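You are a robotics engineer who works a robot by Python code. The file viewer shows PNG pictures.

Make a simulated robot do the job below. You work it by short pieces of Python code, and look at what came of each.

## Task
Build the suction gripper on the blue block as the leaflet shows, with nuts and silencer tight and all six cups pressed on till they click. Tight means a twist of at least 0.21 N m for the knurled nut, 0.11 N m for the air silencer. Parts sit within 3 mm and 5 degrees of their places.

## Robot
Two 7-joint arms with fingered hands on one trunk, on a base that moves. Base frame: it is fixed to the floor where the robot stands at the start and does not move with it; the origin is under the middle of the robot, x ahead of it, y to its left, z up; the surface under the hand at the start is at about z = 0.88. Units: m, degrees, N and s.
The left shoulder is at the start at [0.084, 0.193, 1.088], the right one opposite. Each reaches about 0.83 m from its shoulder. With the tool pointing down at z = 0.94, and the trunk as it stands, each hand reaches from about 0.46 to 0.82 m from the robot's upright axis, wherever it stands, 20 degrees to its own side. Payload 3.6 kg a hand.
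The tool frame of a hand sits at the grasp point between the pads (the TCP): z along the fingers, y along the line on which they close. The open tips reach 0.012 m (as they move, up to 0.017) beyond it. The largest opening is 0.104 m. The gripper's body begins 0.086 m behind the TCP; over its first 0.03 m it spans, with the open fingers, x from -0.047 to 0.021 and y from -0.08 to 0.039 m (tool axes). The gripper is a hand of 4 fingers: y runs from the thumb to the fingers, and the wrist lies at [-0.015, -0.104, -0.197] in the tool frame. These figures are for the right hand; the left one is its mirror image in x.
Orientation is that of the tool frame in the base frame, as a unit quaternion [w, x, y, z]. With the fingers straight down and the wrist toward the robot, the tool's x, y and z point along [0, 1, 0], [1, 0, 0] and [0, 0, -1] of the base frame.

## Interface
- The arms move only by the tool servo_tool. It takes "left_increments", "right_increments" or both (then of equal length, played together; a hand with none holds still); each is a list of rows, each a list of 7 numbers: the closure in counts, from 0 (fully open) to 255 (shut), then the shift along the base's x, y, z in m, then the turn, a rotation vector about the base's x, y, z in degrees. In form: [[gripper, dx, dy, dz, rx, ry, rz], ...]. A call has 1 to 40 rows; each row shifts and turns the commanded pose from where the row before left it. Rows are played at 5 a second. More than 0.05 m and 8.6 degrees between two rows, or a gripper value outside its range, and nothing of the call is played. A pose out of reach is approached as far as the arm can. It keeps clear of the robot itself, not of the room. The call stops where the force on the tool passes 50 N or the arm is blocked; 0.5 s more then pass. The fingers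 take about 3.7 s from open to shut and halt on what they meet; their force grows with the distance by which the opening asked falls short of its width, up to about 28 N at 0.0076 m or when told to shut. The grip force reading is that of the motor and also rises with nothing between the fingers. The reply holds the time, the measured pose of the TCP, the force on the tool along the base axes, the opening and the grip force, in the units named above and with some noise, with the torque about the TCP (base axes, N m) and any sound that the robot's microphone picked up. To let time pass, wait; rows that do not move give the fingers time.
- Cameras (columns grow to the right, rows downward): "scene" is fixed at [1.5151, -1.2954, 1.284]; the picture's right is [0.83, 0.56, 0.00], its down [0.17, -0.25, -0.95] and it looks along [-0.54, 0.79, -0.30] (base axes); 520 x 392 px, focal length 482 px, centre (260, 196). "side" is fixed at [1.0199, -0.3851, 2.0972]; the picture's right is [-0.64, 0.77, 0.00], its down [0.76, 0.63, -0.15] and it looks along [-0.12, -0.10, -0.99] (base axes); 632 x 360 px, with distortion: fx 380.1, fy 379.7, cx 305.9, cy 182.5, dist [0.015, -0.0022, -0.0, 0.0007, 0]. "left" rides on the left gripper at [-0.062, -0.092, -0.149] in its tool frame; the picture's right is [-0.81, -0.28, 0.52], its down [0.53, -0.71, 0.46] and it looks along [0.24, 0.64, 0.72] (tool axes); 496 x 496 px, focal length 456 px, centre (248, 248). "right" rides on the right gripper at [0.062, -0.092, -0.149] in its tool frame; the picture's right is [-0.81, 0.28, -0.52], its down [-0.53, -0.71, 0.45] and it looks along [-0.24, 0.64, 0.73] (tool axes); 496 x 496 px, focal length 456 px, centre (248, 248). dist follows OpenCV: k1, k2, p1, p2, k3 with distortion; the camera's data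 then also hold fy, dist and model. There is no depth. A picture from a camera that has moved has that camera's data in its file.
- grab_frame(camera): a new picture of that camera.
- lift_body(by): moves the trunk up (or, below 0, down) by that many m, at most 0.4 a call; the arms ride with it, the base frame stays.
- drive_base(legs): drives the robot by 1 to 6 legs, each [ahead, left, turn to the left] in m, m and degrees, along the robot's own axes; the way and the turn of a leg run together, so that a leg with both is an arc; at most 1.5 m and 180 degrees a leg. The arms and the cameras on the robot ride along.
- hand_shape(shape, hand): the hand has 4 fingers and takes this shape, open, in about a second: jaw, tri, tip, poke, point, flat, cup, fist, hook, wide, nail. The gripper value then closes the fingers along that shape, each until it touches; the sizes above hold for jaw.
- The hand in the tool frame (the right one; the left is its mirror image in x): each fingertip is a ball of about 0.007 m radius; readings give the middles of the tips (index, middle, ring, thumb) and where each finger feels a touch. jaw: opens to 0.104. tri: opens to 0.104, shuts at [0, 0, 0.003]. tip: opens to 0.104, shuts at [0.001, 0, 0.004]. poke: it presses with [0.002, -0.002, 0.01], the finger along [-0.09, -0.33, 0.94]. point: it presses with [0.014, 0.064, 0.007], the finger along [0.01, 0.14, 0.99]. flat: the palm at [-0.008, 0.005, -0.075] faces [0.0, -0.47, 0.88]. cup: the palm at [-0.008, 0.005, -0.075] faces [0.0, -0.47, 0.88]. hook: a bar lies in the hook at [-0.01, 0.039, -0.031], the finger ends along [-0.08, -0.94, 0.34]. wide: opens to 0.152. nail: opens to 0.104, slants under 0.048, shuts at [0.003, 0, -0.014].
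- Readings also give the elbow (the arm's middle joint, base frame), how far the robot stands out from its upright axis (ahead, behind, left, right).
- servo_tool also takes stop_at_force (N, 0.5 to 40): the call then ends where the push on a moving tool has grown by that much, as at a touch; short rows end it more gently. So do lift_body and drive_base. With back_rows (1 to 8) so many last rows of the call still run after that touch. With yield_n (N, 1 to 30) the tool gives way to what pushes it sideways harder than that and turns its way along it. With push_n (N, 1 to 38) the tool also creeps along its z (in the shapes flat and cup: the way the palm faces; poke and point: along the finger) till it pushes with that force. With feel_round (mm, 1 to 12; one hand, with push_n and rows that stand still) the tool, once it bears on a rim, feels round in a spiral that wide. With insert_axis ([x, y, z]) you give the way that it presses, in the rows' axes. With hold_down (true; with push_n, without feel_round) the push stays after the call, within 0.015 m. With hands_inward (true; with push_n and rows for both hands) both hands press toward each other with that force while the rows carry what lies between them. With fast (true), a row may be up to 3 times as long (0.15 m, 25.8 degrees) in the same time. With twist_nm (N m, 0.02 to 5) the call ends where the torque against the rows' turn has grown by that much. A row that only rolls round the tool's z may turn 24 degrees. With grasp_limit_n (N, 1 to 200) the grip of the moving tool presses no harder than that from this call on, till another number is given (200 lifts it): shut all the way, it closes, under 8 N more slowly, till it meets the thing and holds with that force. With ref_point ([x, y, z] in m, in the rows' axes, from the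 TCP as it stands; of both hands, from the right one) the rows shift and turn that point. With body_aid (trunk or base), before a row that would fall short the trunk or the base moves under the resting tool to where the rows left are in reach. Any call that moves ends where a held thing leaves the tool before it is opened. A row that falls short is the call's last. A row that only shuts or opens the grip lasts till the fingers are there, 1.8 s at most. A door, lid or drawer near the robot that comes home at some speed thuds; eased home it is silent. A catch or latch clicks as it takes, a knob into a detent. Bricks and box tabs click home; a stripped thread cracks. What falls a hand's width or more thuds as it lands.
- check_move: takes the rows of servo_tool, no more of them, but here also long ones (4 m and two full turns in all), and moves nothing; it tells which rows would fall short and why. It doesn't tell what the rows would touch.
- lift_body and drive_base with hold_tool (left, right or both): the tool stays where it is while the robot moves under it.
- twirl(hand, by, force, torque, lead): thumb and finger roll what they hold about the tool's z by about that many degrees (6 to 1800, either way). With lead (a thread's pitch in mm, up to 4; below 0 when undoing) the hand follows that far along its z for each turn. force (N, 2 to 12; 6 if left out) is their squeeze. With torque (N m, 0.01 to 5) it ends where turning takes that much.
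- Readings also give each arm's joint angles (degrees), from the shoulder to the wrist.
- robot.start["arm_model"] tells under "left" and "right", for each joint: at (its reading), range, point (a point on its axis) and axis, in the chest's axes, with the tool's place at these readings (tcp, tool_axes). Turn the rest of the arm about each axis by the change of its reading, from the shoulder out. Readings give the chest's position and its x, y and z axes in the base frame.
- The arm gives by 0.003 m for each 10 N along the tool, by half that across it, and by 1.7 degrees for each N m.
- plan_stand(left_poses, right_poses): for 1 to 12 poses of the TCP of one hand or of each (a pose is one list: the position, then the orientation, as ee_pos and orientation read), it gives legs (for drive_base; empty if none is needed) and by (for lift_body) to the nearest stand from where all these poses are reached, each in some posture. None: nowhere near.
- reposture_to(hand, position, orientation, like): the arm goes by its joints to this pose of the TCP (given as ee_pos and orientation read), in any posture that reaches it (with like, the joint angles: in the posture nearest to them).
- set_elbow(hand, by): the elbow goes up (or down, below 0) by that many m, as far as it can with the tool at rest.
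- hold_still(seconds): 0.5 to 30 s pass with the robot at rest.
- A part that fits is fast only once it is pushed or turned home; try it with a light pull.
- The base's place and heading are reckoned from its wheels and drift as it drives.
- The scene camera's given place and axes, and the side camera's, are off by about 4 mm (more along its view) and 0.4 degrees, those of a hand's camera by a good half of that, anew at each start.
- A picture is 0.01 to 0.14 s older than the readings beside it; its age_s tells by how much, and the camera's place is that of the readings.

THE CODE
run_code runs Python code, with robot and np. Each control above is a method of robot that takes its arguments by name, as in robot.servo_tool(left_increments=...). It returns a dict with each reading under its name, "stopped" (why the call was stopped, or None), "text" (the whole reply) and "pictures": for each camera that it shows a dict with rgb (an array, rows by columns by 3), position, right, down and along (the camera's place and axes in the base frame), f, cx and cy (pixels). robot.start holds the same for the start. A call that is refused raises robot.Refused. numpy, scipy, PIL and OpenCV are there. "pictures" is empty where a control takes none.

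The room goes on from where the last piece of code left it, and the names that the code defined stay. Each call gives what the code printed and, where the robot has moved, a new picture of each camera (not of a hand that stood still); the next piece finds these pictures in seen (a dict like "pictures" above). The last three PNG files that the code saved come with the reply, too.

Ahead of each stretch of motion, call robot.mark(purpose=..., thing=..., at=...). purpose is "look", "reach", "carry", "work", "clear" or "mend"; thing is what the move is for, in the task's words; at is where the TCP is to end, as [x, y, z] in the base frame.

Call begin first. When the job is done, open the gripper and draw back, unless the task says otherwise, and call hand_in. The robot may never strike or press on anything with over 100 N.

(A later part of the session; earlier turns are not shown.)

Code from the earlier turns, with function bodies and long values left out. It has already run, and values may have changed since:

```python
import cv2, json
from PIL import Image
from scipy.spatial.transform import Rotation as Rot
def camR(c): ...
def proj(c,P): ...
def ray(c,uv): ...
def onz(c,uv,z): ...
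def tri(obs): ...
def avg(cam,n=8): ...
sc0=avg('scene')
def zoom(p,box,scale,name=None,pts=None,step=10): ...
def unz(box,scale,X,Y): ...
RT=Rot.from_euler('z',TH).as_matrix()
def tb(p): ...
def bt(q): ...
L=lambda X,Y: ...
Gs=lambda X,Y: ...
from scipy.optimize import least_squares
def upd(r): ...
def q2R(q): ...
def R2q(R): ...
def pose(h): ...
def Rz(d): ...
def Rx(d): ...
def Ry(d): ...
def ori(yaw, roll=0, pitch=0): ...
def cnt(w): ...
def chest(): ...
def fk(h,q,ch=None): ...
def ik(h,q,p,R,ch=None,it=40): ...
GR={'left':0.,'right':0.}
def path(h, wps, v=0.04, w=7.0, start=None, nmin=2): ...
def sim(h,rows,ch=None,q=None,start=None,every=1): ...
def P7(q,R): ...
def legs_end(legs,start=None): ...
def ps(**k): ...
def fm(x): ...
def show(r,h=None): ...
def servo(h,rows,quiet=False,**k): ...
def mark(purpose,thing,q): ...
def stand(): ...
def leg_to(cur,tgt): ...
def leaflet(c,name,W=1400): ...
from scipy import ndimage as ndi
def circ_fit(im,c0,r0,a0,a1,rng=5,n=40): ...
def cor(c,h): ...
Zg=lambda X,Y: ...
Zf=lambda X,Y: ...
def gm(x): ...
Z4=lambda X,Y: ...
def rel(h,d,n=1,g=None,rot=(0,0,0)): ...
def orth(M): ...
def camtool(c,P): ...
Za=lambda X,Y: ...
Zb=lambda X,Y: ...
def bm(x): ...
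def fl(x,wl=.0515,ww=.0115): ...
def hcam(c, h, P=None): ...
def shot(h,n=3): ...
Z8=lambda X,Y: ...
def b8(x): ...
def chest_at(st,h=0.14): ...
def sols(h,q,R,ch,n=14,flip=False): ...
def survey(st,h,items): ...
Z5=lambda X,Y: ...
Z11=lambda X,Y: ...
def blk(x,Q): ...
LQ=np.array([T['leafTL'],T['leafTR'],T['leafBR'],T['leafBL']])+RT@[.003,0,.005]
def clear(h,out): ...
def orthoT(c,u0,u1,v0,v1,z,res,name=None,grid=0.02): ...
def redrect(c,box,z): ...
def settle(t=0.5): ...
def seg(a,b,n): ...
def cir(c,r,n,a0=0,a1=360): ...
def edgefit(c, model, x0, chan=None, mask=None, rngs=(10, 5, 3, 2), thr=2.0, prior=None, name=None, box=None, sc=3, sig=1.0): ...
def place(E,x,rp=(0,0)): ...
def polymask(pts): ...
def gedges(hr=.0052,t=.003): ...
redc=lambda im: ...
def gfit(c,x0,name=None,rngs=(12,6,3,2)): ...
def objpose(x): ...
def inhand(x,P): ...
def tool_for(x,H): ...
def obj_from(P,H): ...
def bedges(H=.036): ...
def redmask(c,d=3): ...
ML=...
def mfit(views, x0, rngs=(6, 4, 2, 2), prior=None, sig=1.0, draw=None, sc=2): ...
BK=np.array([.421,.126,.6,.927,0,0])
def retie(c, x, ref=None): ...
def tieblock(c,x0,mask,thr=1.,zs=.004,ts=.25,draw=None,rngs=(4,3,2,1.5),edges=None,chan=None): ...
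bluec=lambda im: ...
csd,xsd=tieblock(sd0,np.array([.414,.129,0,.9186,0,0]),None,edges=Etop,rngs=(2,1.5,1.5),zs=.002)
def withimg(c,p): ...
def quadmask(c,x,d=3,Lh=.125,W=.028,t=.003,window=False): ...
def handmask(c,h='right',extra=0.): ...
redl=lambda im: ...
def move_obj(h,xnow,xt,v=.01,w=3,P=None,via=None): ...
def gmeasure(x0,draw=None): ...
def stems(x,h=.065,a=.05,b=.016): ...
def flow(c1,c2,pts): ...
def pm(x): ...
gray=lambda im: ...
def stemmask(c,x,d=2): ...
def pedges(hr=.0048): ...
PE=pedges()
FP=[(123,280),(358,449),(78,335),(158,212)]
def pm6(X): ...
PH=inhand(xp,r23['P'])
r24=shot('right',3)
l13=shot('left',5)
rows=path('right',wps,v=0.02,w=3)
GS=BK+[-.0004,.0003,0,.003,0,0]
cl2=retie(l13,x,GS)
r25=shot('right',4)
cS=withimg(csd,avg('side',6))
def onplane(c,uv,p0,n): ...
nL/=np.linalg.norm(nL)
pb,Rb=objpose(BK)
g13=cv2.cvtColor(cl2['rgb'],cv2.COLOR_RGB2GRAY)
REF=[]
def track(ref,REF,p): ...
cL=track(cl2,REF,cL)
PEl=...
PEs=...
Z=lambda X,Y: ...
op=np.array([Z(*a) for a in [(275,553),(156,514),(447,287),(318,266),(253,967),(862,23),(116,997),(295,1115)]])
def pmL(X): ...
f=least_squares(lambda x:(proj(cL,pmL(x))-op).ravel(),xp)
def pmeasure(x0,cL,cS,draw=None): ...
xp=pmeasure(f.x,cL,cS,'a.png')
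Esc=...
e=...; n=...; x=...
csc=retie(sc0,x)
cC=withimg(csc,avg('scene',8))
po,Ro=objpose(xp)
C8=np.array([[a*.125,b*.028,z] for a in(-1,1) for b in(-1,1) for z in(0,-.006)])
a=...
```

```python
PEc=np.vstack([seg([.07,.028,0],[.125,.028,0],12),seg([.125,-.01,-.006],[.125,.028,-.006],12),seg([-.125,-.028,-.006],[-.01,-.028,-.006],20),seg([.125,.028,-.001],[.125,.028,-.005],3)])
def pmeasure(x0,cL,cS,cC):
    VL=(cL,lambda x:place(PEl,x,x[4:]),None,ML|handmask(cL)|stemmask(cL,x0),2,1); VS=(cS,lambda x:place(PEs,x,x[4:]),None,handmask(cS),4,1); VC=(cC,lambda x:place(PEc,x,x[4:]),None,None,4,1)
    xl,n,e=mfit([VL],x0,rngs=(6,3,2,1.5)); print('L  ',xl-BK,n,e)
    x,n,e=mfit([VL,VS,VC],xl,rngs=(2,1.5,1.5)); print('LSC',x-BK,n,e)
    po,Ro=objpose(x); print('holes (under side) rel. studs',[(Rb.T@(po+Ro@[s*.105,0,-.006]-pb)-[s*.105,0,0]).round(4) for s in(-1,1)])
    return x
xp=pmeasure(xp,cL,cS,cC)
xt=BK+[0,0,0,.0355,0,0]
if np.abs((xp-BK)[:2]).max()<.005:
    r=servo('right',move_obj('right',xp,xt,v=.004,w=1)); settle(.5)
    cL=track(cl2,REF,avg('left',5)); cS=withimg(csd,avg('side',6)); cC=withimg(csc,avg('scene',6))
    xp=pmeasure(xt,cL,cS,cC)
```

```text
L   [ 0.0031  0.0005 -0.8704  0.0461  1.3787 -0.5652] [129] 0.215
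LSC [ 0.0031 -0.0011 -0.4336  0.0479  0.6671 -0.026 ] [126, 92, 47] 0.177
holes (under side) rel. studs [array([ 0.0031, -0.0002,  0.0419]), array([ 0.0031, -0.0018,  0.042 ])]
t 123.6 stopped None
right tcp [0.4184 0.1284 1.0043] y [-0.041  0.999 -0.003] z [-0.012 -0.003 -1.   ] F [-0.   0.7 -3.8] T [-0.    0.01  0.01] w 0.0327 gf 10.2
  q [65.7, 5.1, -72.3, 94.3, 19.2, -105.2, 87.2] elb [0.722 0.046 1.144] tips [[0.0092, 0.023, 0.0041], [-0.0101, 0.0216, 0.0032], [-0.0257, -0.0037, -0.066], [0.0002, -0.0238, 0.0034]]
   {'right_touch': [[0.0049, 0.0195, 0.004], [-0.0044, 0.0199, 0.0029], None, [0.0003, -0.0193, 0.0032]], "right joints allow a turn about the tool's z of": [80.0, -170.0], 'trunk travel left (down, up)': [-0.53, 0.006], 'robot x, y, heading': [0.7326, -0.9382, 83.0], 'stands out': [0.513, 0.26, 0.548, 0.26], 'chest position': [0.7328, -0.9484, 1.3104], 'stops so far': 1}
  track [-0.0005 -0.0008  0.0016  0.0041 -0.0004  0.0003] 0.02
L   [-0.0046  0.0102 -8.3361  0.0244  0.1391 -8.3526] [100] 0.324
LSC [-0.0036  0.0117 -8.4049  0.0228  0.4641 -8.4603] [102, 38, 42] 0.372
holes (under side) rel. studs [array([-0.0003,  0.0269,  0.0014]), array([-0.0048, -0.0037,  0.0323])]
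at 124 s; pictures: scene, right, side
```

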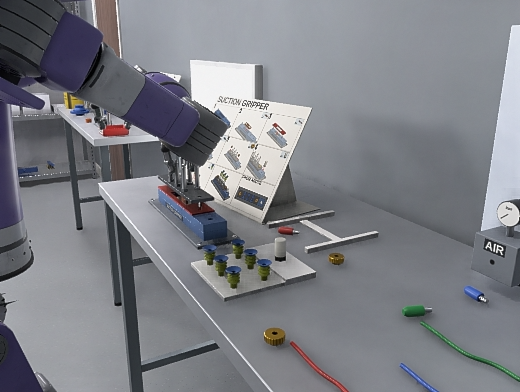

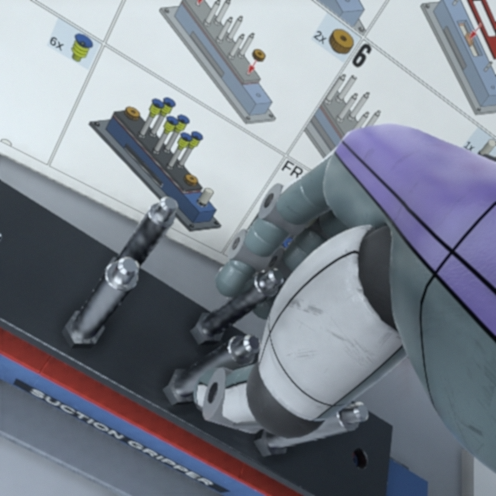

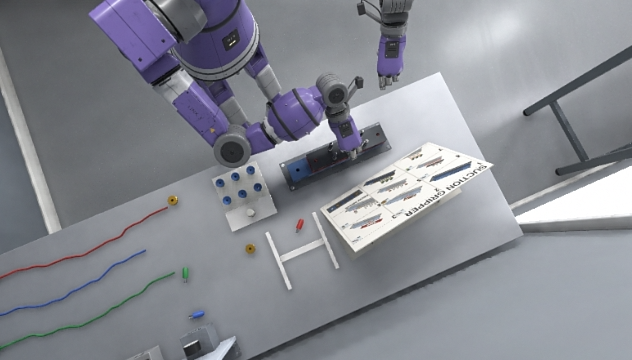

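```python
def pmeasure(x0,cL,cS,cC):
    VL=(cL,lambda x:place(PEl,x,x[4:]),None,ML|handmask(cL)|stemmask(cL,x0),2,1); VS=(cS,lambda x:place(PEs,x,x[4:]),None,handmask(cS),4,1); VC=(cC,lambda x:place(PEc,x,x[4:]),None,None,4,1)
    x,n,e=mfit([VL,VS,VC],x0,rngs=(2.5,2,1.5,1.5)); print('LSC',x-BK,n,e)
    xl,n,e=mfit([VL],x,rngs=(2,1.5)); print('L  ',xl-BK,n,e)
    po,Ro=objpose(x); print('holes (under side) rel. studs',[(Rb.T@(po+Ro@[s*.105,0,-.006]-pb)-[s*.105,0,0]).round(4) for s in(-1,1)])
    return x
xp=pmeasure(xt,cL,cS,cC)
zoom(cL,(230,0,496,330),3,'a.png',pts=list(proj(cL,place(PEl,xp,xp[4:])[::4,:3]))+list(proj(cL,stems(xp,.0668))),step=20)
```

```text
LSC [-0.001   0.0008 -0.1456  0.0335  0.9073 -0.0516] [132, 70, 47] 0.25
L   [-0.0011  0.0012 -0.4566  0.0329  1.0699 -0.4117] [133] 0.176
holes (under side) rel. studs [array([-0.001 ,  0.0012,  0.0274]), array([-0.001 ,  0.0006,  0.0276])]
at 124 s; pictures: a.png
```

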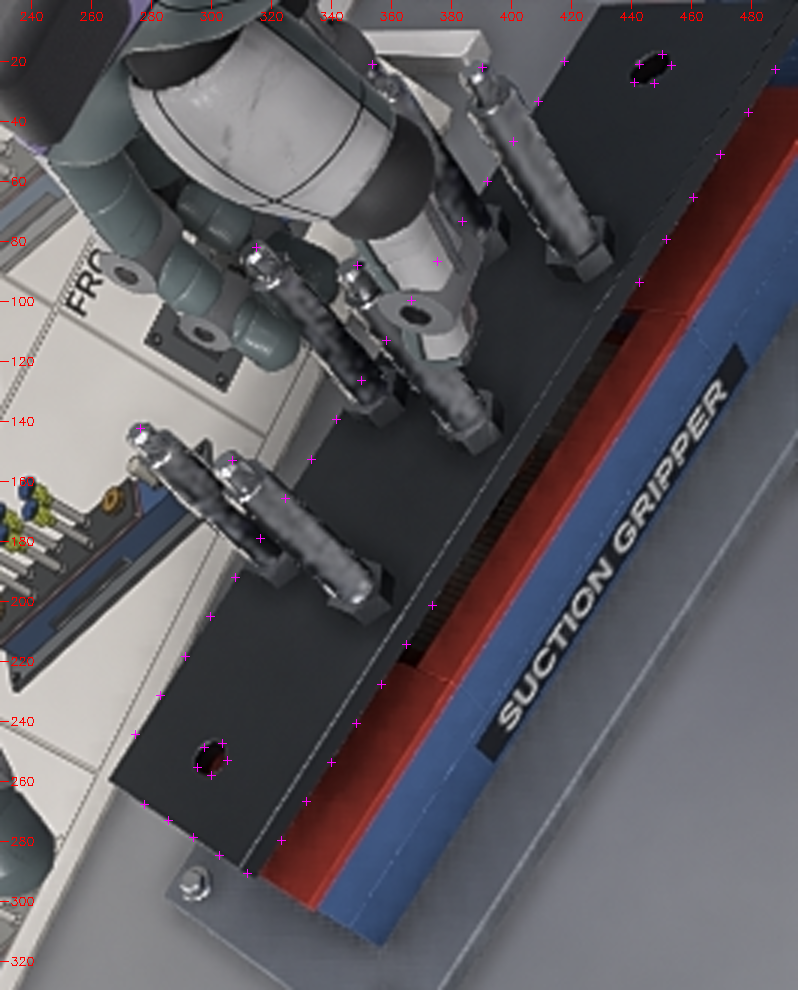

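```python
r=servo('right',rel('right',[.0009,-.0008,0],1)+rel('right',[0,0,-.006],3)+rel('right',[0,0,-.023],7),stop_at_force=3.5)
cL=track(cl2,REF,avg('left',3))
a=zoom(cL,(250,0,496,330),2.4,step=20); b=zoom(avg('scene',4),(150,160,235,226),12)
Image.fromarray(np.hstack([a,b[:,:800]])).save('b.png')
```

```text
t 126.8 stopped stopped in row 11 (right hand): the force on the tool changed by as much as was asked; the commanded pose now lies on the row's line, as far along as the tool got
right tcp [0.4204 0.1269 0.9805] y [-0.041  0.999 -0.003] z [-0.012 -0.003 -1.   ] F [-0.3  0.5 -1.3] T [0.02 0.01 0.02] w 0.0327 gf 9.8
  q [64.4, 5.6, -74.5, 93.0, 18.2, -102.4, 88.6] elb [0.726 0.042 1.137] tips [[0.0094, 0.0226, 0.0046], [-0.0101, 0.0216, 0.0032], [-0.0257, -0.0037, -0.066], [-0.0015, -0.0248, 0.0032]]
   {'right_touch': [[0.0046, 0.0202, 0.004], [-0.006, 0.0203, 0.0035], None, [0.0001, -0.0191, 0.0029]], "right joints allow a turn about the tool's z of": [80.0, -170.0], 'trunk travel left (down, up)': [-0.53, 0.007], 'robot x, y, heading': [0.7326, -0.9382, 83.0], 'stands out': [0.512, 0.26, 0.548, 0.26], 'chest position': [0.7329, -0.9485, 1.3103], 'stops so far': 1, 'stopped in row 11 (right hand)': "the force on the tool changed by as much as was asked; the commanded pose now lies on the row's line, as far along as the tool got"}
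  track [-0.0003 -0.001   0.0014  0.004  -0.0004  0.0006] 0.02
at 127 s; pictures: scene, right, side, b.png
```

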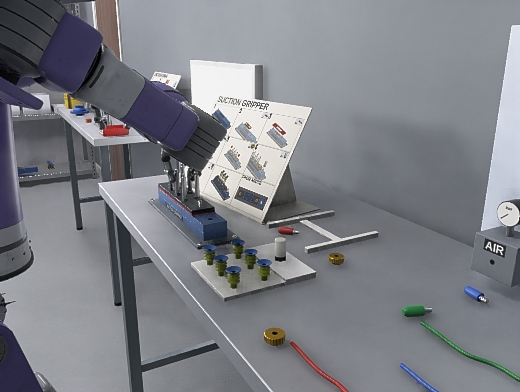

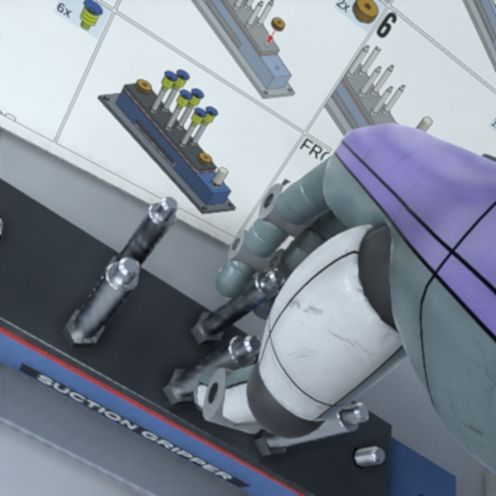

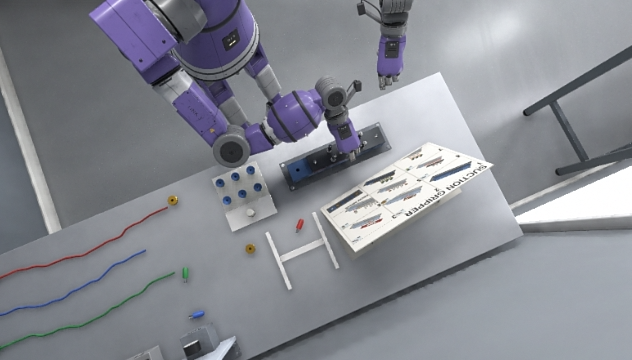

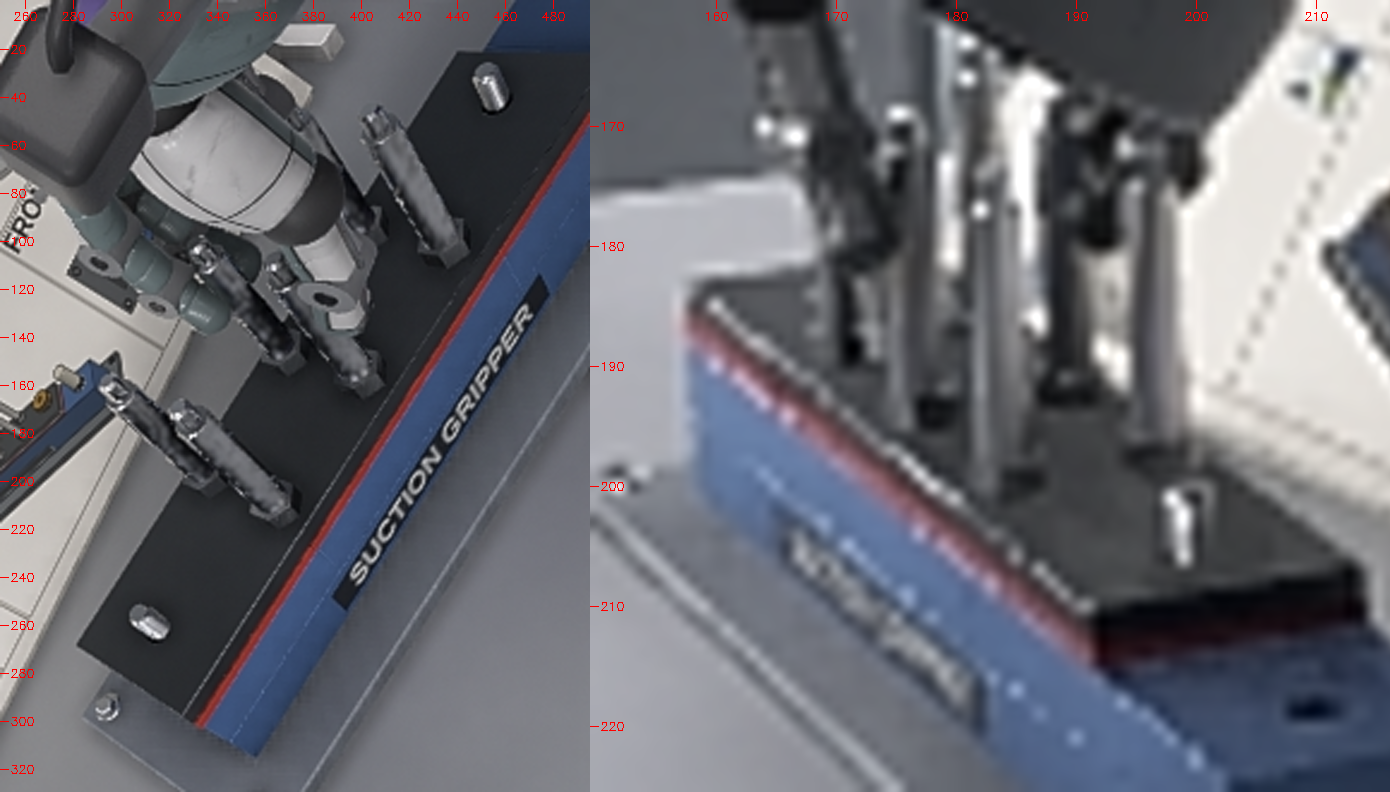

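```python
def blobs(c,box,z,fn,res=.0005,minA=60e-6):
    im,U,V=orthoT(c,*box,z,res); m=ndi.binary_fill_holes(fn(im.astype(float))); lab,n=ndi.label(m); out=[]
    for i in range(1,n+1):
        k=lab==i; A=k.sum()*res*res
        if A>minA: out.append((U[k].mean(),V[k].mean(),2*np.sqrt(A/np.pi)))
    return np.array(out)
gold=lambda f:(f[...,0]-f[...,2])>45
cS=withimg(csd,avg('side',4)); NU=blobs(cS,(.77,1.01,.02,.34),.894,lambda f:gold(f)&(f[...,1]>.6*f[...,0])&(f[...,1]<.93*f[...,0]),minA=4e-4); print(NU)
nb=NU[np.argmax(NU[:,1])]
p,R=pose('right'); mark('clear','stem plate',p+[0,0,.045])
r=servo('right',rel('right',[0,0,-.0005],1,g=cnt(.056)),quiet=True); print(r['stopped'],r.get('right_touch'),r['right_width'])
mark('reach','knurled nut',bt([nb[0],nb[1],.893]))
rows=path('right',[(p+[0,0,.03],R),(p+RT@[.015,.005,.052],R),(bt([.62,.21,1.02]),ori(92)),(bt([nb[0]-.01,nb[1]-.005,.955]),ori(92)),(bt([nb[0],nb[1],.925]),ori(92))],v=.04)
o=sim('right',rows,every=5); print(clear('right',o))
r=servo('right',rows)
show(robot.hand_shape(shape='tip',hand='right'),'right'); GR['right']=0.
r26=shot('right',4); lP=track(cl2,REF,avg('left',4))
zoom(r26,(110,280,260,430),6,'a.png',pts=proj(r26,bt(cir([nb[0],nb[1],.894],.0155,16)[:,:3])))
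```

```text
[[0.8161 0.2955 0.0286]
 [0.9883 0.0575 0.0303]]
None None 0.0564
0 tcp [0.42  0.127 0.995] elb [0.726 0.046 1.143] wr [0.442 0.024 1.192] [  65.    6.  -74.   94.   19. -104.   88.] 0.0
5 tcp [0.559 0.183 1.026] elb [0.86  0.066 1.158] wr [0.579 0.08  1.223] [  64.   31.  -65.  113.   26. -102.   81.] 0.0
10 tcp [0.744 0.263 0.993] elb [1.011 0.011 1.198] wr [0.763 0.159 1.19 ] [ 55.  61. -58. 111.  35. -74.  67.] 0.0
14 tcp [0.816 0.296 0.925] elb [ 1.03  -0.009  1.196] wr [0.835 0.192 1.122] [ 49.  64. -59.  98.  35. -55.  62.] 0.0
(np.float64(0.108), 6, 'knuck')
t 131.4 stopped None
right tcp [0.8131 0.2957 0.9252] y [-0.037  0.999 -0.002] z [ 0.001 -0.002 -1.   ] F [-0.7  0.7  0.4] T [0.03 0.01 0.  ] w 0.0564 gf 0.1
  q [54.2, 65.3, -66.6, 97.9, 36.1, -54.1, 64.0] elb [ 1.028 -0.001  1.207] tips [[0.009, 0.0352, 0.004], [-0.0089, 0.0348, 0.0038], [-0.0249, -0.0062, -0.0561], [-0.0005, -0.0365, 0.0031]]
   {"right joints allow a turn about the tool's z of": [140.0, -30.0], 'trunk travel left (down, up)': [-0.53, 0.007], 'robot x, y, heading': [0.7326, -0.9382, 83.0], 'stands out': [0.546, 0.26, 0.548, 0.535], 'chest position': [0.7328, -0.9483, 1.3102], 'stops so far': 1}
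t 132.3 stopped None
right tcp [0.8127 0.2953 0.9252] y [-0.037  0.999  0.   ] z [ 0.  0. -1.] F [ 1.1 -0.2 -0.1] T [ 0.   -0.02  0.01] w 0.1041 gf 0.0
  q [54.2, 65.3, -66.6, 98.0, 36.0, -54.2, 64.2] elb [ 1.028 -0.001  1.207] tips [[0.0014, 0.059, 0.0023], [-0.0091, -0.0037, -0.0439], [-0.0249, -0.0062, -0.0561], [-0.0006, -0.0589, 0.0019]]
   {'trunk travel left (down, up)': [-0.53, 0.007], 'robot x, y, heading': [0.7326, -0.9382, 83.0], 'stands out': [0.547, 0.26, 0.548, 0.535], 'chest position': [0.7328, -0.9483, 1.3102], 'stops so far': 1}
  track [-0.0005 -0.0011  0.0016  0.0045 -0.0004  0.0004] 0.021
at 132 s; pictures: scene, right, side, a.png
```

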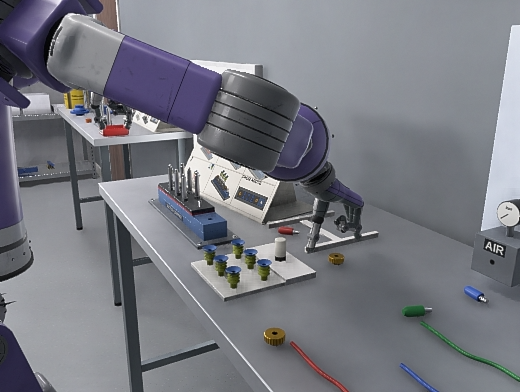

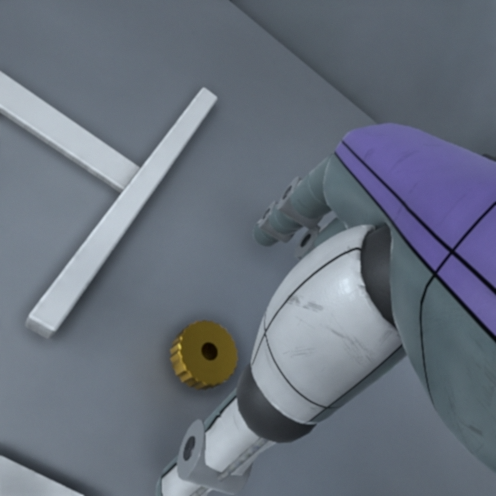

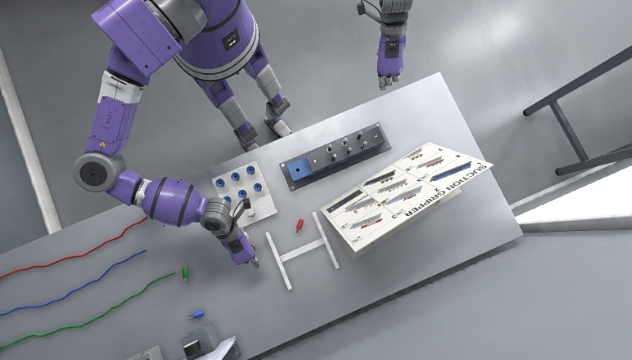

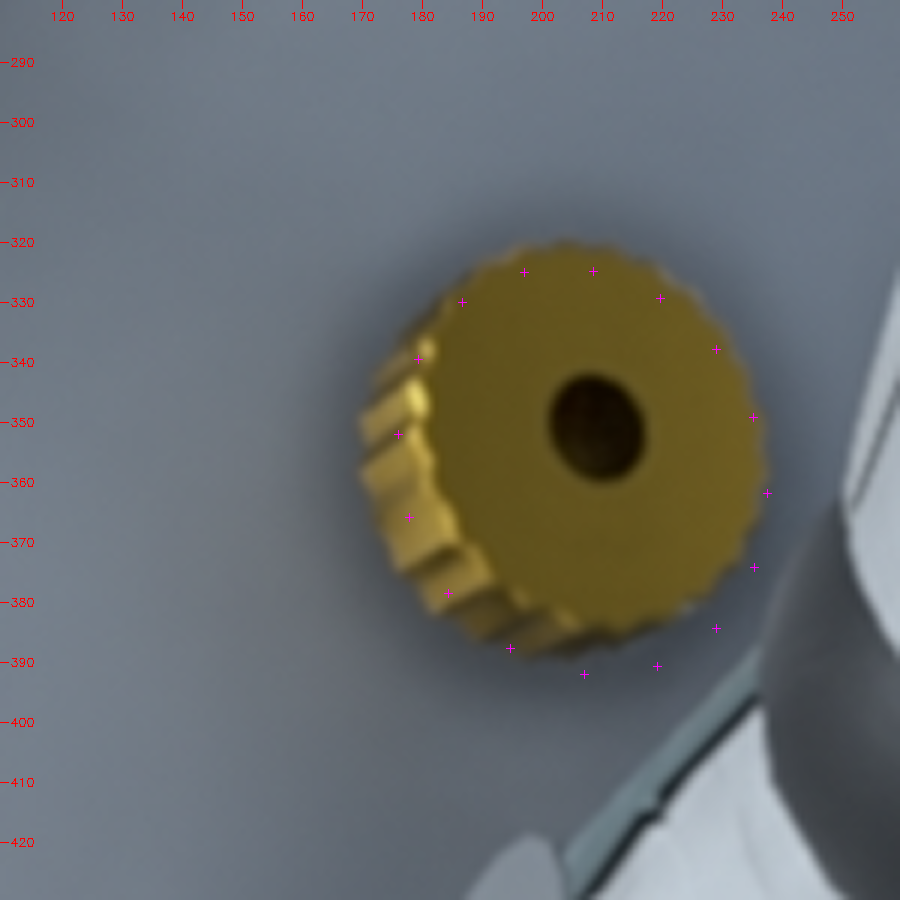

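```python
Z=lambda X,Y:unz((110,280),6,X,Y)
a=onz(r26,Z(400,570),.881); hs=np.arange(.006,.02,.0002); hN=hs[np.argmin([np.linalg.norm(proj(r26,a+[0,0,h])[0]-Z(447,543)) for h in hs])]; print('h',hN)
def darkspot(c,uv,rad=14):
    g=c['rgb'].astype(float); g=g[...,0]+g[...,1]; Y,X=np.mgrid[:g.shape[0],:g.shape[1]]
    for _ in range(2):
        k=(X-uv[0])**2+(Y-uv[1])**2<rad**2; t=(np.percentile(g[k],10)+np.percentile(g[k],90))/2; m=k&(g<t)
        lab,n=ndi.label(m); m=lab==(np.bincount(lab.ravel())[1:].argmax()+1); uv=(X[m].mean(),Y[m].mean())
    return np.array(uv),int(m.sum())
uv,A=darkspot(r26,Z(597,428)); N1=onz(r26,uv,.881+.012); print(uv,A,tb(N1))
Rn=ori(92); TIP=np.array([.0003,-.001,.0033]); pg=np.r_[N1[:2],.8895]-Rn@TIP
r=servo('right',path('right',[(pg+[0,0,.02],Rn,cnt(.055)),(pg,Rn,cnt(.044))],v=.012))
r27=shot('right',4); uv,A=darkspot(r27,proj(r27,N1)[0]); N1b=onz(r27,uv,.893); p,R=pose('right'); print(uv,A,tb(N1b),R.T@(N1b-p))
```

```text
h 0.008399999999999996
[209.107  350.8233] 215 [0.8158 0.2991 0.893 ]
t 134.8 stopped None
right tcp [0.8185 0.3001 0.8929] y [-0.037  0.999 -0.002] z [ 0.001 -0.002 -1.   ] F [-1.1  0.4  0. ] T [-0.   -0.04  0.03] w 0.0445 gf 0.0
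  q [52.9, 62.9, -69.2, 92.2, 33.8, -49.3, 65.0] elb [1.019 0.    1.198] tips [[0.0005, 0.0282, 0.0041], [-0.0098, -0.0031, -0.047], [-0.0249, -0.0062, -0.0561], [0.0004, -0.0308, 0.0033]]
   {"right joints allow a turn about the tool's z of": [120.0, -30.0], 'trunk travel left (down, up)': [-0.53, 0.007], 'robot x, y, heading': [0.7326, -0.9382, 83.0], 'stands out': [0.536, 0.26, 0.548, 0.527], 'chest position': [0.7327, -0.9494, 1.3104], 'stops so far': 1}
[232.2553 330.6277] 282 [0.8169 0.2994 0.893 ] [ 0.0016 -0.0007 -0.0001]
at 135 s; pictures: scene, right, side
```

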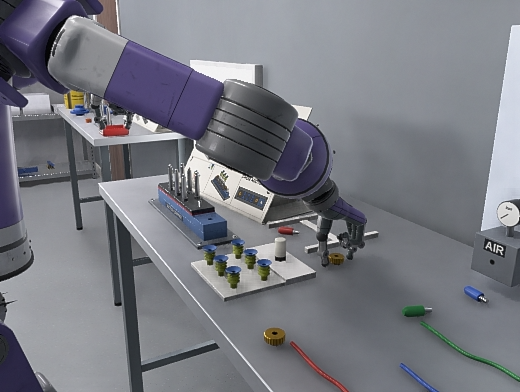

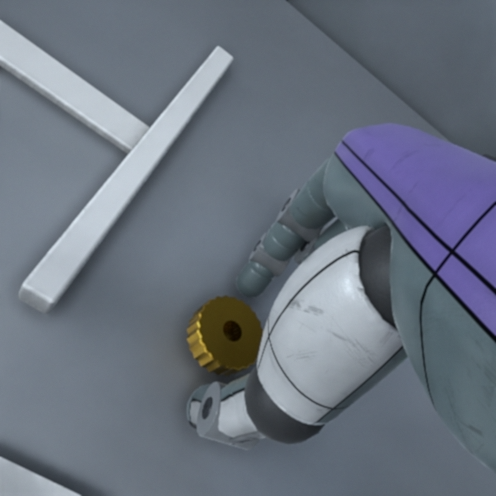

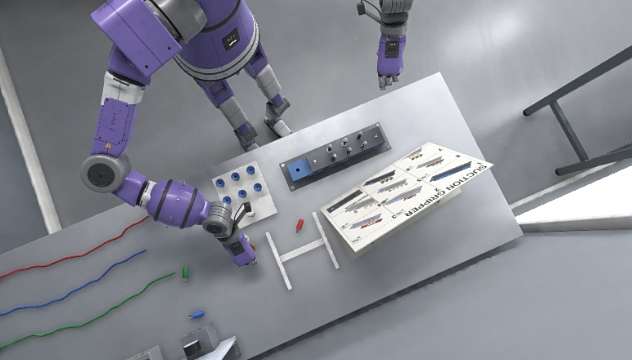

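```python
r=servo('right',rel('right',[-.0013,0,-.0007],1,g=cnt(.038))+rel('right',[0,0,0],2,g=255),grasp_limit_n=8)
r28=shot('right',4); uv,A=darkspot(r28,uv); p,R=pose('right'); print(uv,A,R.T@(onz(r28,uv,.893)-p))
N=onz(r28,uv,.893)
zoom(r28,(170,260,300,420),6,'a.png',pts=proj(r28,np.vstack([cir(N,.015,16)[:,:3],cir(N-[0,0,.012],.015,16)[:,:3]])))
```

```text
t 136.7 stopped None
right tcp [0.8172 0.2989 0.8923] y [-0.037  0.999  0.   ] z [ 0.  0. -1.] F [-0.6  0.   0.9] T [ 0.   -0.01  0.  ] w 0.0265 gf 7.0
  q [52.8, 62.6, -69.1, 92.1, 33.5, -49.4, 65.2] elb [1.019 0.003 1.196] tips [[0.0009, 0.02, 0.0044], [-0.0089, -0.0038, -0.0539], [-0.0248, -0.0076, -0.0617], [-0.0001, -0.0193, 0.003]]
   {'left_mean force': [0.05, -0.07, 0.05], 'right_mean force': [-0.03, -0.07, -0.29], 'right_touch': [[0.0006, 0.0152, 0.0045], None, None, [0.0014, -0.0147, 0.0025]], "right joints allow a turn about the tool's z of": [120.0, -30.0], 'trunk travel left (down, up)': [-0.53, 0.007], 'robot x, y, heading': [0.7326, -0.9382, 83.0], 'stands out': [0.531, 0.26, 0.548, 0.527], 'chest position': [0.7327, -0.9493, 1.3104], 'stops so far': 1}
[235.8945 326.6691] 275 [ 0.001   0.0014 -0.0007]
at 137 s; pictures: scene, right, side, a.png
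```

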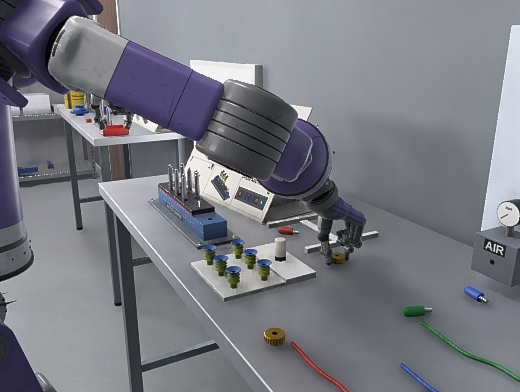

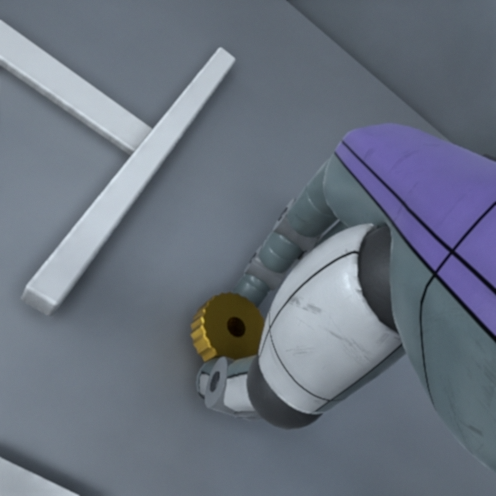

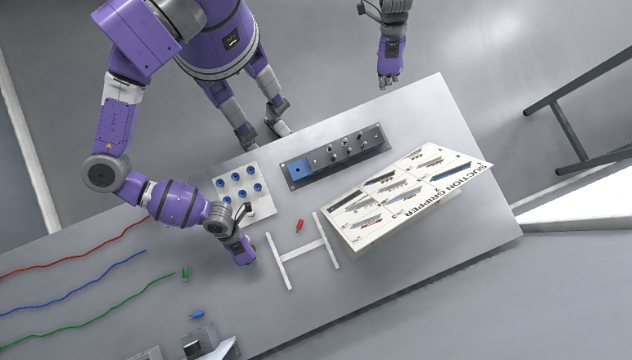

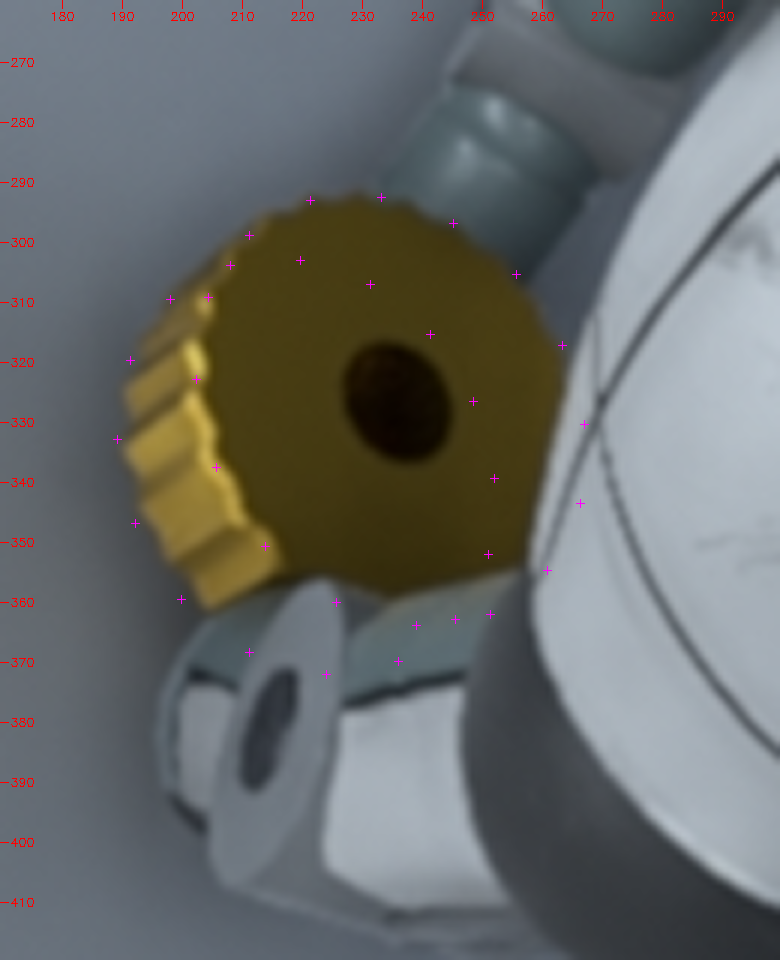

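```python
NH=np.array([.0008,.0008,.0113])   # middle of the nut's under side in the tool
STUD={s:blk(BK,[s*.105,0,.026])[0] for s in(-1,1)}
Rn=ori(95); pt=STUD[1]+[0,0,.004]-Rn@NH
mark('carry','knurled nut',pt)
p,R=pose('right')
rows=path('right',[(p+RT@[-.005,-.003,.03],R),(bt([.72,.24,.98]),Rn),(pt+RT@[.03,.012,.014],Rn),(pt,Rn)],v=.035)
r=servo('right',rows)
r29=shot('right',4); cL=track(cl2,REF,avg('left',4)); cC=withimg(csc,avg('scene',6))
print(darkspot(r29,uv))
def nutpts(b,n=12): return np.vstack([cir(b,.015,n)[:,:3],cir(b+[0,0,.011],.015,n)[:,:3]])
p,R=pose('right'); b=p+R@NH; print(tb(b)-tb(STUD[1]))
PS=BK+[0,0,0,.009,0,0]
Image.fromarray(np.hstack([zoom(cL,(410,0,496,80),8,pts=proj(cL,nutpts(b))),zoom(cC,(175,180,225,220),16,pts=proj(cC,nutpts(b)))])).save('b.png')
zoom(r29,(0,130,400,496),3,'a.png',pts=list(proj(r29,place(PE,PS)[::3,:3]))+list(proj(r29,stems(PS,.0668)))+list(proj(r29,place(bedges(),BK)[::4,:3])),step=20)
```

```text
t 139.8 stopped None
right tcp [0.527  0.1269 0.9697] y [-0.086  0.996  0.   ] z [ 0.  0. -1.] F [ 0.4  0.  -1.6] T [0.01 0.02 0.01] w 0.0253 gf 8.0
  q [60.9, 25.8, -75.6, 114.2, 20.1, -101.4, 88.8] elb [0.837 0.056 1.136] tips [[0.0005, 0.0191, 0.0042], [-0.0085, -0.0025, -0.0586], [-0.0248, -0.0049, -0.0658], [-0.0001, -0.0193, 0.003]]
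   {'right_touch': [[0.0009, 0.0152, 0.0041], None, None, [0.0005, -0.0151, 0.0031]], "right joints allow a turn about the tool's z of": [80.0, -250.0], 'trunk travel left (down, up)': [-0.53, 0.007], 'robot x, y, heading': [0.7327, -0.9382, 83.0], 'stands out': [0.465, 0.26, 0.548, 0.367], 'chest position': [0.7328, -0.949, 1.31], 'stops so far': 1}
  track [-0.0006 -0.001   0.0017  0.0046 -0.0004  0.0002] 0.021
(array([235.1027, 326.5753]), 292)
[0.0001 0.0005 0.0054]
at 140 s; pictures: scene, right, side, b.png, a.png
```

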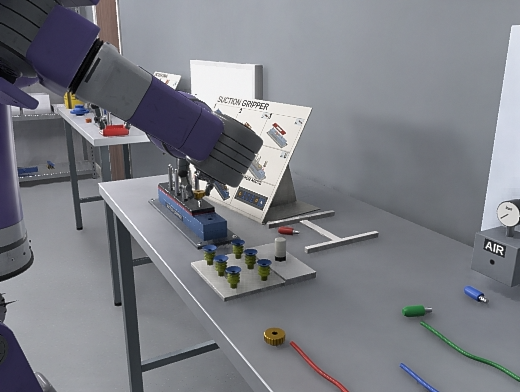

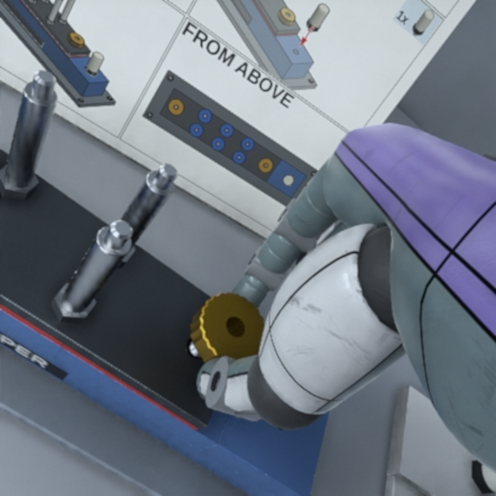

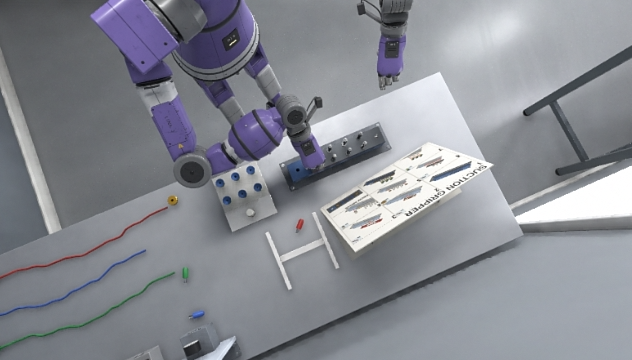

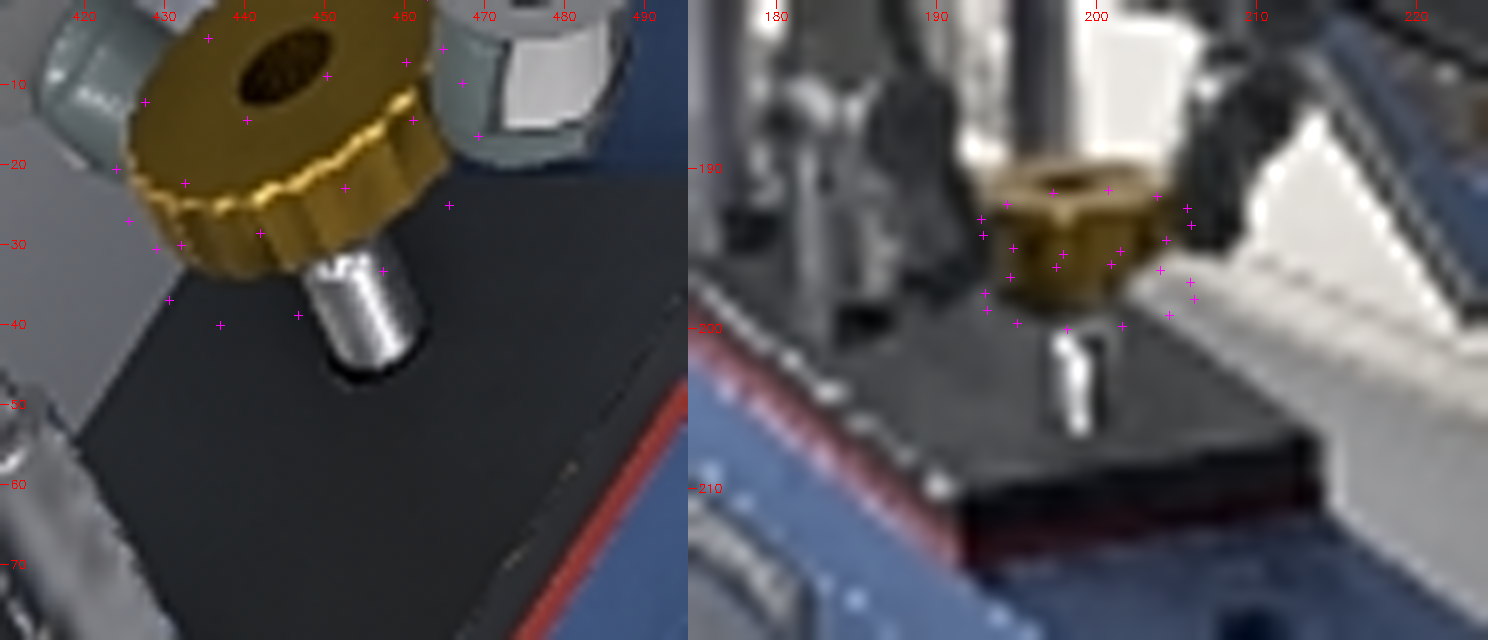

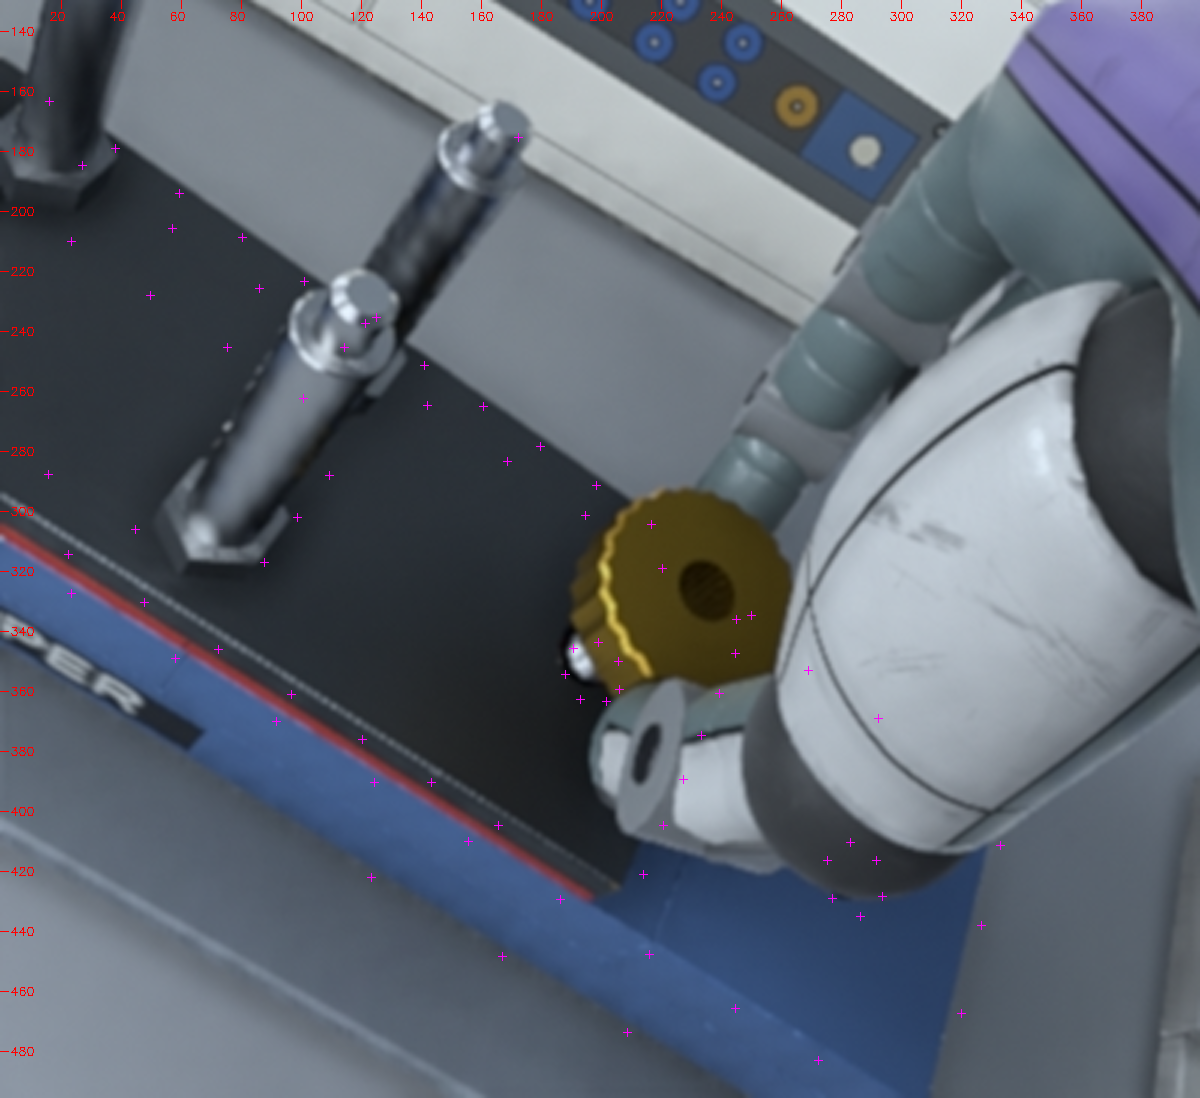

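```python
ul=unz((410,0),8,286,67); uc=unz((175,180),16,380,183)
q,e=tri([(cL,ul),(cC,uc)]); print('L+C',tb(q)-tb(STUD[1]),e)
# plate as it lies, from the left camera
x,n,e=mfit([(lP,lambda x:place(PEl,np.r_[x,PS[3:]]),None,ML|stemmask(lP,PS),2,1)],PS[:3],rngs=(2.5,2,1.5)); print('plate on block',x-PS[:3],n,e); PS[:3]=x
Z=lambda X,Y:unz((0,130),3,X,Y)
op=np.array([Z(368,294),Z(505,122),Z(343,331),Z(482,153),Z(620,886),(43.5,78.5)])
def pmR(X):
    po,Ro=objpose(X); return np.vstack([stems(X,.0665)[4:],stems(X,.0583)[4:],np.array([[.125,-.028,0]])@Ro.T+po,stems(X,.0665)[3:4]])
f=least_squares(lambda x:(proj(r29,pmR(np.r_[x,0,0]))-op).ravel(),PS[:4]); print('plate in right cam',f.x-PS[:4],np.abs(f.fun).max())
cR=retie(r29,np.r_[f.x,0,0],PS)
q,e=tri([(cL,ul),(cC,uc),(cR,(235.1,326.6))]); print('L+C+R',tb(q)-tb(STUD[1]),e)
Rr,tt=cR['tie']; print('nut top in tool',R.T@(Rr.T@(q-tt)-p))
```

```text
L+C [ 0.0003 -0.0023  0.0221] [0.0004340737094671331, 0.00043407370946718475]
plate on block [-0.0001  0.0017 -0.2523] [125] 0.377
plate in right cam [-0.0022  0.0008  0.7931 -0.0017] 1.8366425141763898
L+C+R [ 0.0006 -0.0026  0.022 ] [0.00037951923767237867, 0.0006851793217573182, 0.0006019592640132462]
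nut top in tool [ 0.0026  0.0001 -0.0036]
at 140 s; pictures: none, as the robot has not moved
```

```python
r=servo('right',rel('right',[-.0005,.0024,-.003],1)+rel('right',[0,0,-.012],6),stop_at_force=3)
r30=shot('right',3); cL=track(cl2,REF,avg('left',4)); cC=withimg(csc,avg('scene',6))
Image.fromarray(np.hstack([zoom(cL,(410,0,496,80),6),zoom(cC,(180,180,220,220),12),zoom(r30,(170,270,290,390),4)])).save('b.png')
```

```text
t 141.7 stopped None
right tcp [0.5268 0.1294 0.9558] y [-0.086  0.996 -0.   ] z [-0.002 -0.001 -1.   ] F [ 2.3 -0.8 -1. ] T [-0.   -0.01  0.01] w 0.0256 gf 8.4
  q [59.6, 25.7, -76.4, 112.0, 18.5, -98.8, 88.8] elb [0.84  0.05  1.128] tips [[0.0005, 0.0191, 0.0042], [-0.0085, -0.0025, -0.0586], [-0.0248, -0.0049, -0.0658], [-0.0014, -0.0198, 0.0032]]
   {'right_touch': [[0.0012, 0.0142, 0.004], None, None, [0.0011, -0.0145, 0.0032]], "right joints allow a turn about the tool's z of": [80.0, -240.0], 'trunk travel left (down, up)': [-0.53, 0.007], 'robot x, y, heading': [0.7327, -0.9382, 83.0], 'stands out': [0.469, 0.26, 0.548, 0.366], 'chest position': [0.7329, -0.9492, 1.31], 'stops so far': 1}
  track [-0.0003 -0.0012  0.0018  0.0045 -0.0003  0.0002] 0.023
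at 142 s; pictures: scene, right, side, b.png
```

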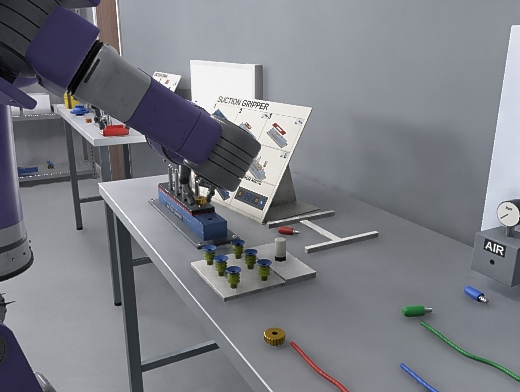

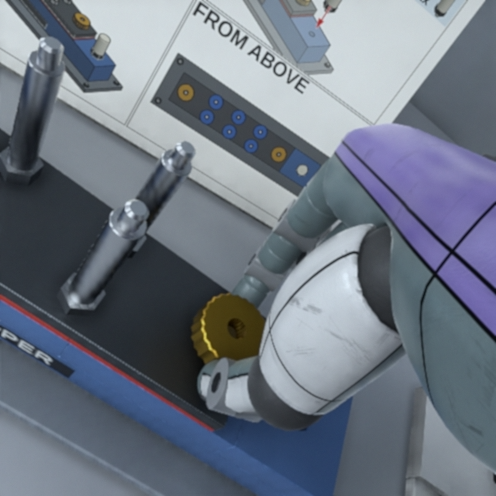

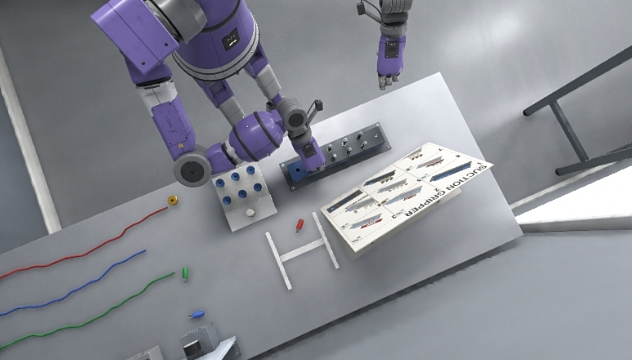

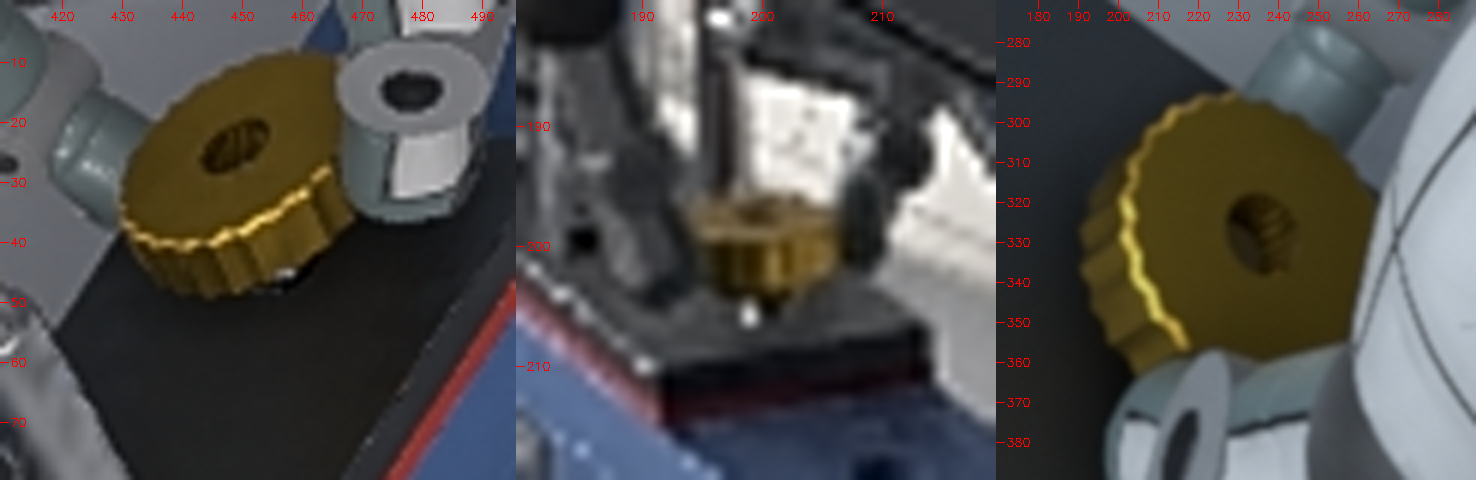

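```python
mark('work','knurled nut',pose('right')[0]-[0,0,.011])
r=servo('right',rel('right',[.0004,0,0],1)+rel('right',[0,0,0],6),push_n=3)
def nut_top(s,cam,ref,REFs,z0):
    c=track(ref,REFs,avg('left',3)); ax=blk(BK,[s*.105,0,0])[0]
    uv,A=darkspot(c,proj(c,ax+[0,0,z0])[0],9); zs=np.arange(.01,.05,.0001); d=np.linalg.norm(proj(c,ax+zs[:,None]*[0,0,1])-uv,axis=1)
    print('  nut top over block %.4f'%zs[d.argmin()],'off axis px %.1f'%d.min(),A); return zs[d.argmin()],c
zN,c=nut_top(1,'left',cl2,REF,.032)
```

```text
t 143.3 stopped None
right tcp [0.5266 0.129  0.9538] y [-0.086  0.996  0.002] z [-0.002  0.001 -1.   ] F [ 1.3 -1.1  3.5] T [-0.04 -0.03  0.04] w 0.0257 gf 8.0
  q [59.5, 25.7, -76.3, 112.0, 18.3, -98.7, 88.8] elb [0.838 0.048 1.13 ] tips [[0.0005, 0.0191, 0.0042], [-0.0085, -0.0025, -0.0586], [-0.0248, -0.0049, -0.0658], [-0.0014, -0.0198, 0.0032]]
   {'left_mean force': [-0.15, -0.06, -0.2], 'right_mean force': [1.27, -1.66, 2.53], 'right_touch': [[0.0013, 0.0134, 0.0043], None, None, [0.0008, -0.0146, 0.0029]], "right joints allow a turn about the tool's z of": [80.0, -240.0], 'trunk travel left (down, up)': [-0.53, 0.007], 'robot x, y, heading': [0.7326, -0.9382, 83.0], 'stands out': [0.469, 0.26, 0.548, 0.366], 'chest position': [0.7328, -0.9493, 1.31], 'stops so far': 1}
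  track [-0.0004 -0.0012  0.0017  0.0043 -0.0005  0.0002] 0.021
  nut top over block 0.0317 off axis px 0.7 62
at 143 s; pictures: scene, side
```

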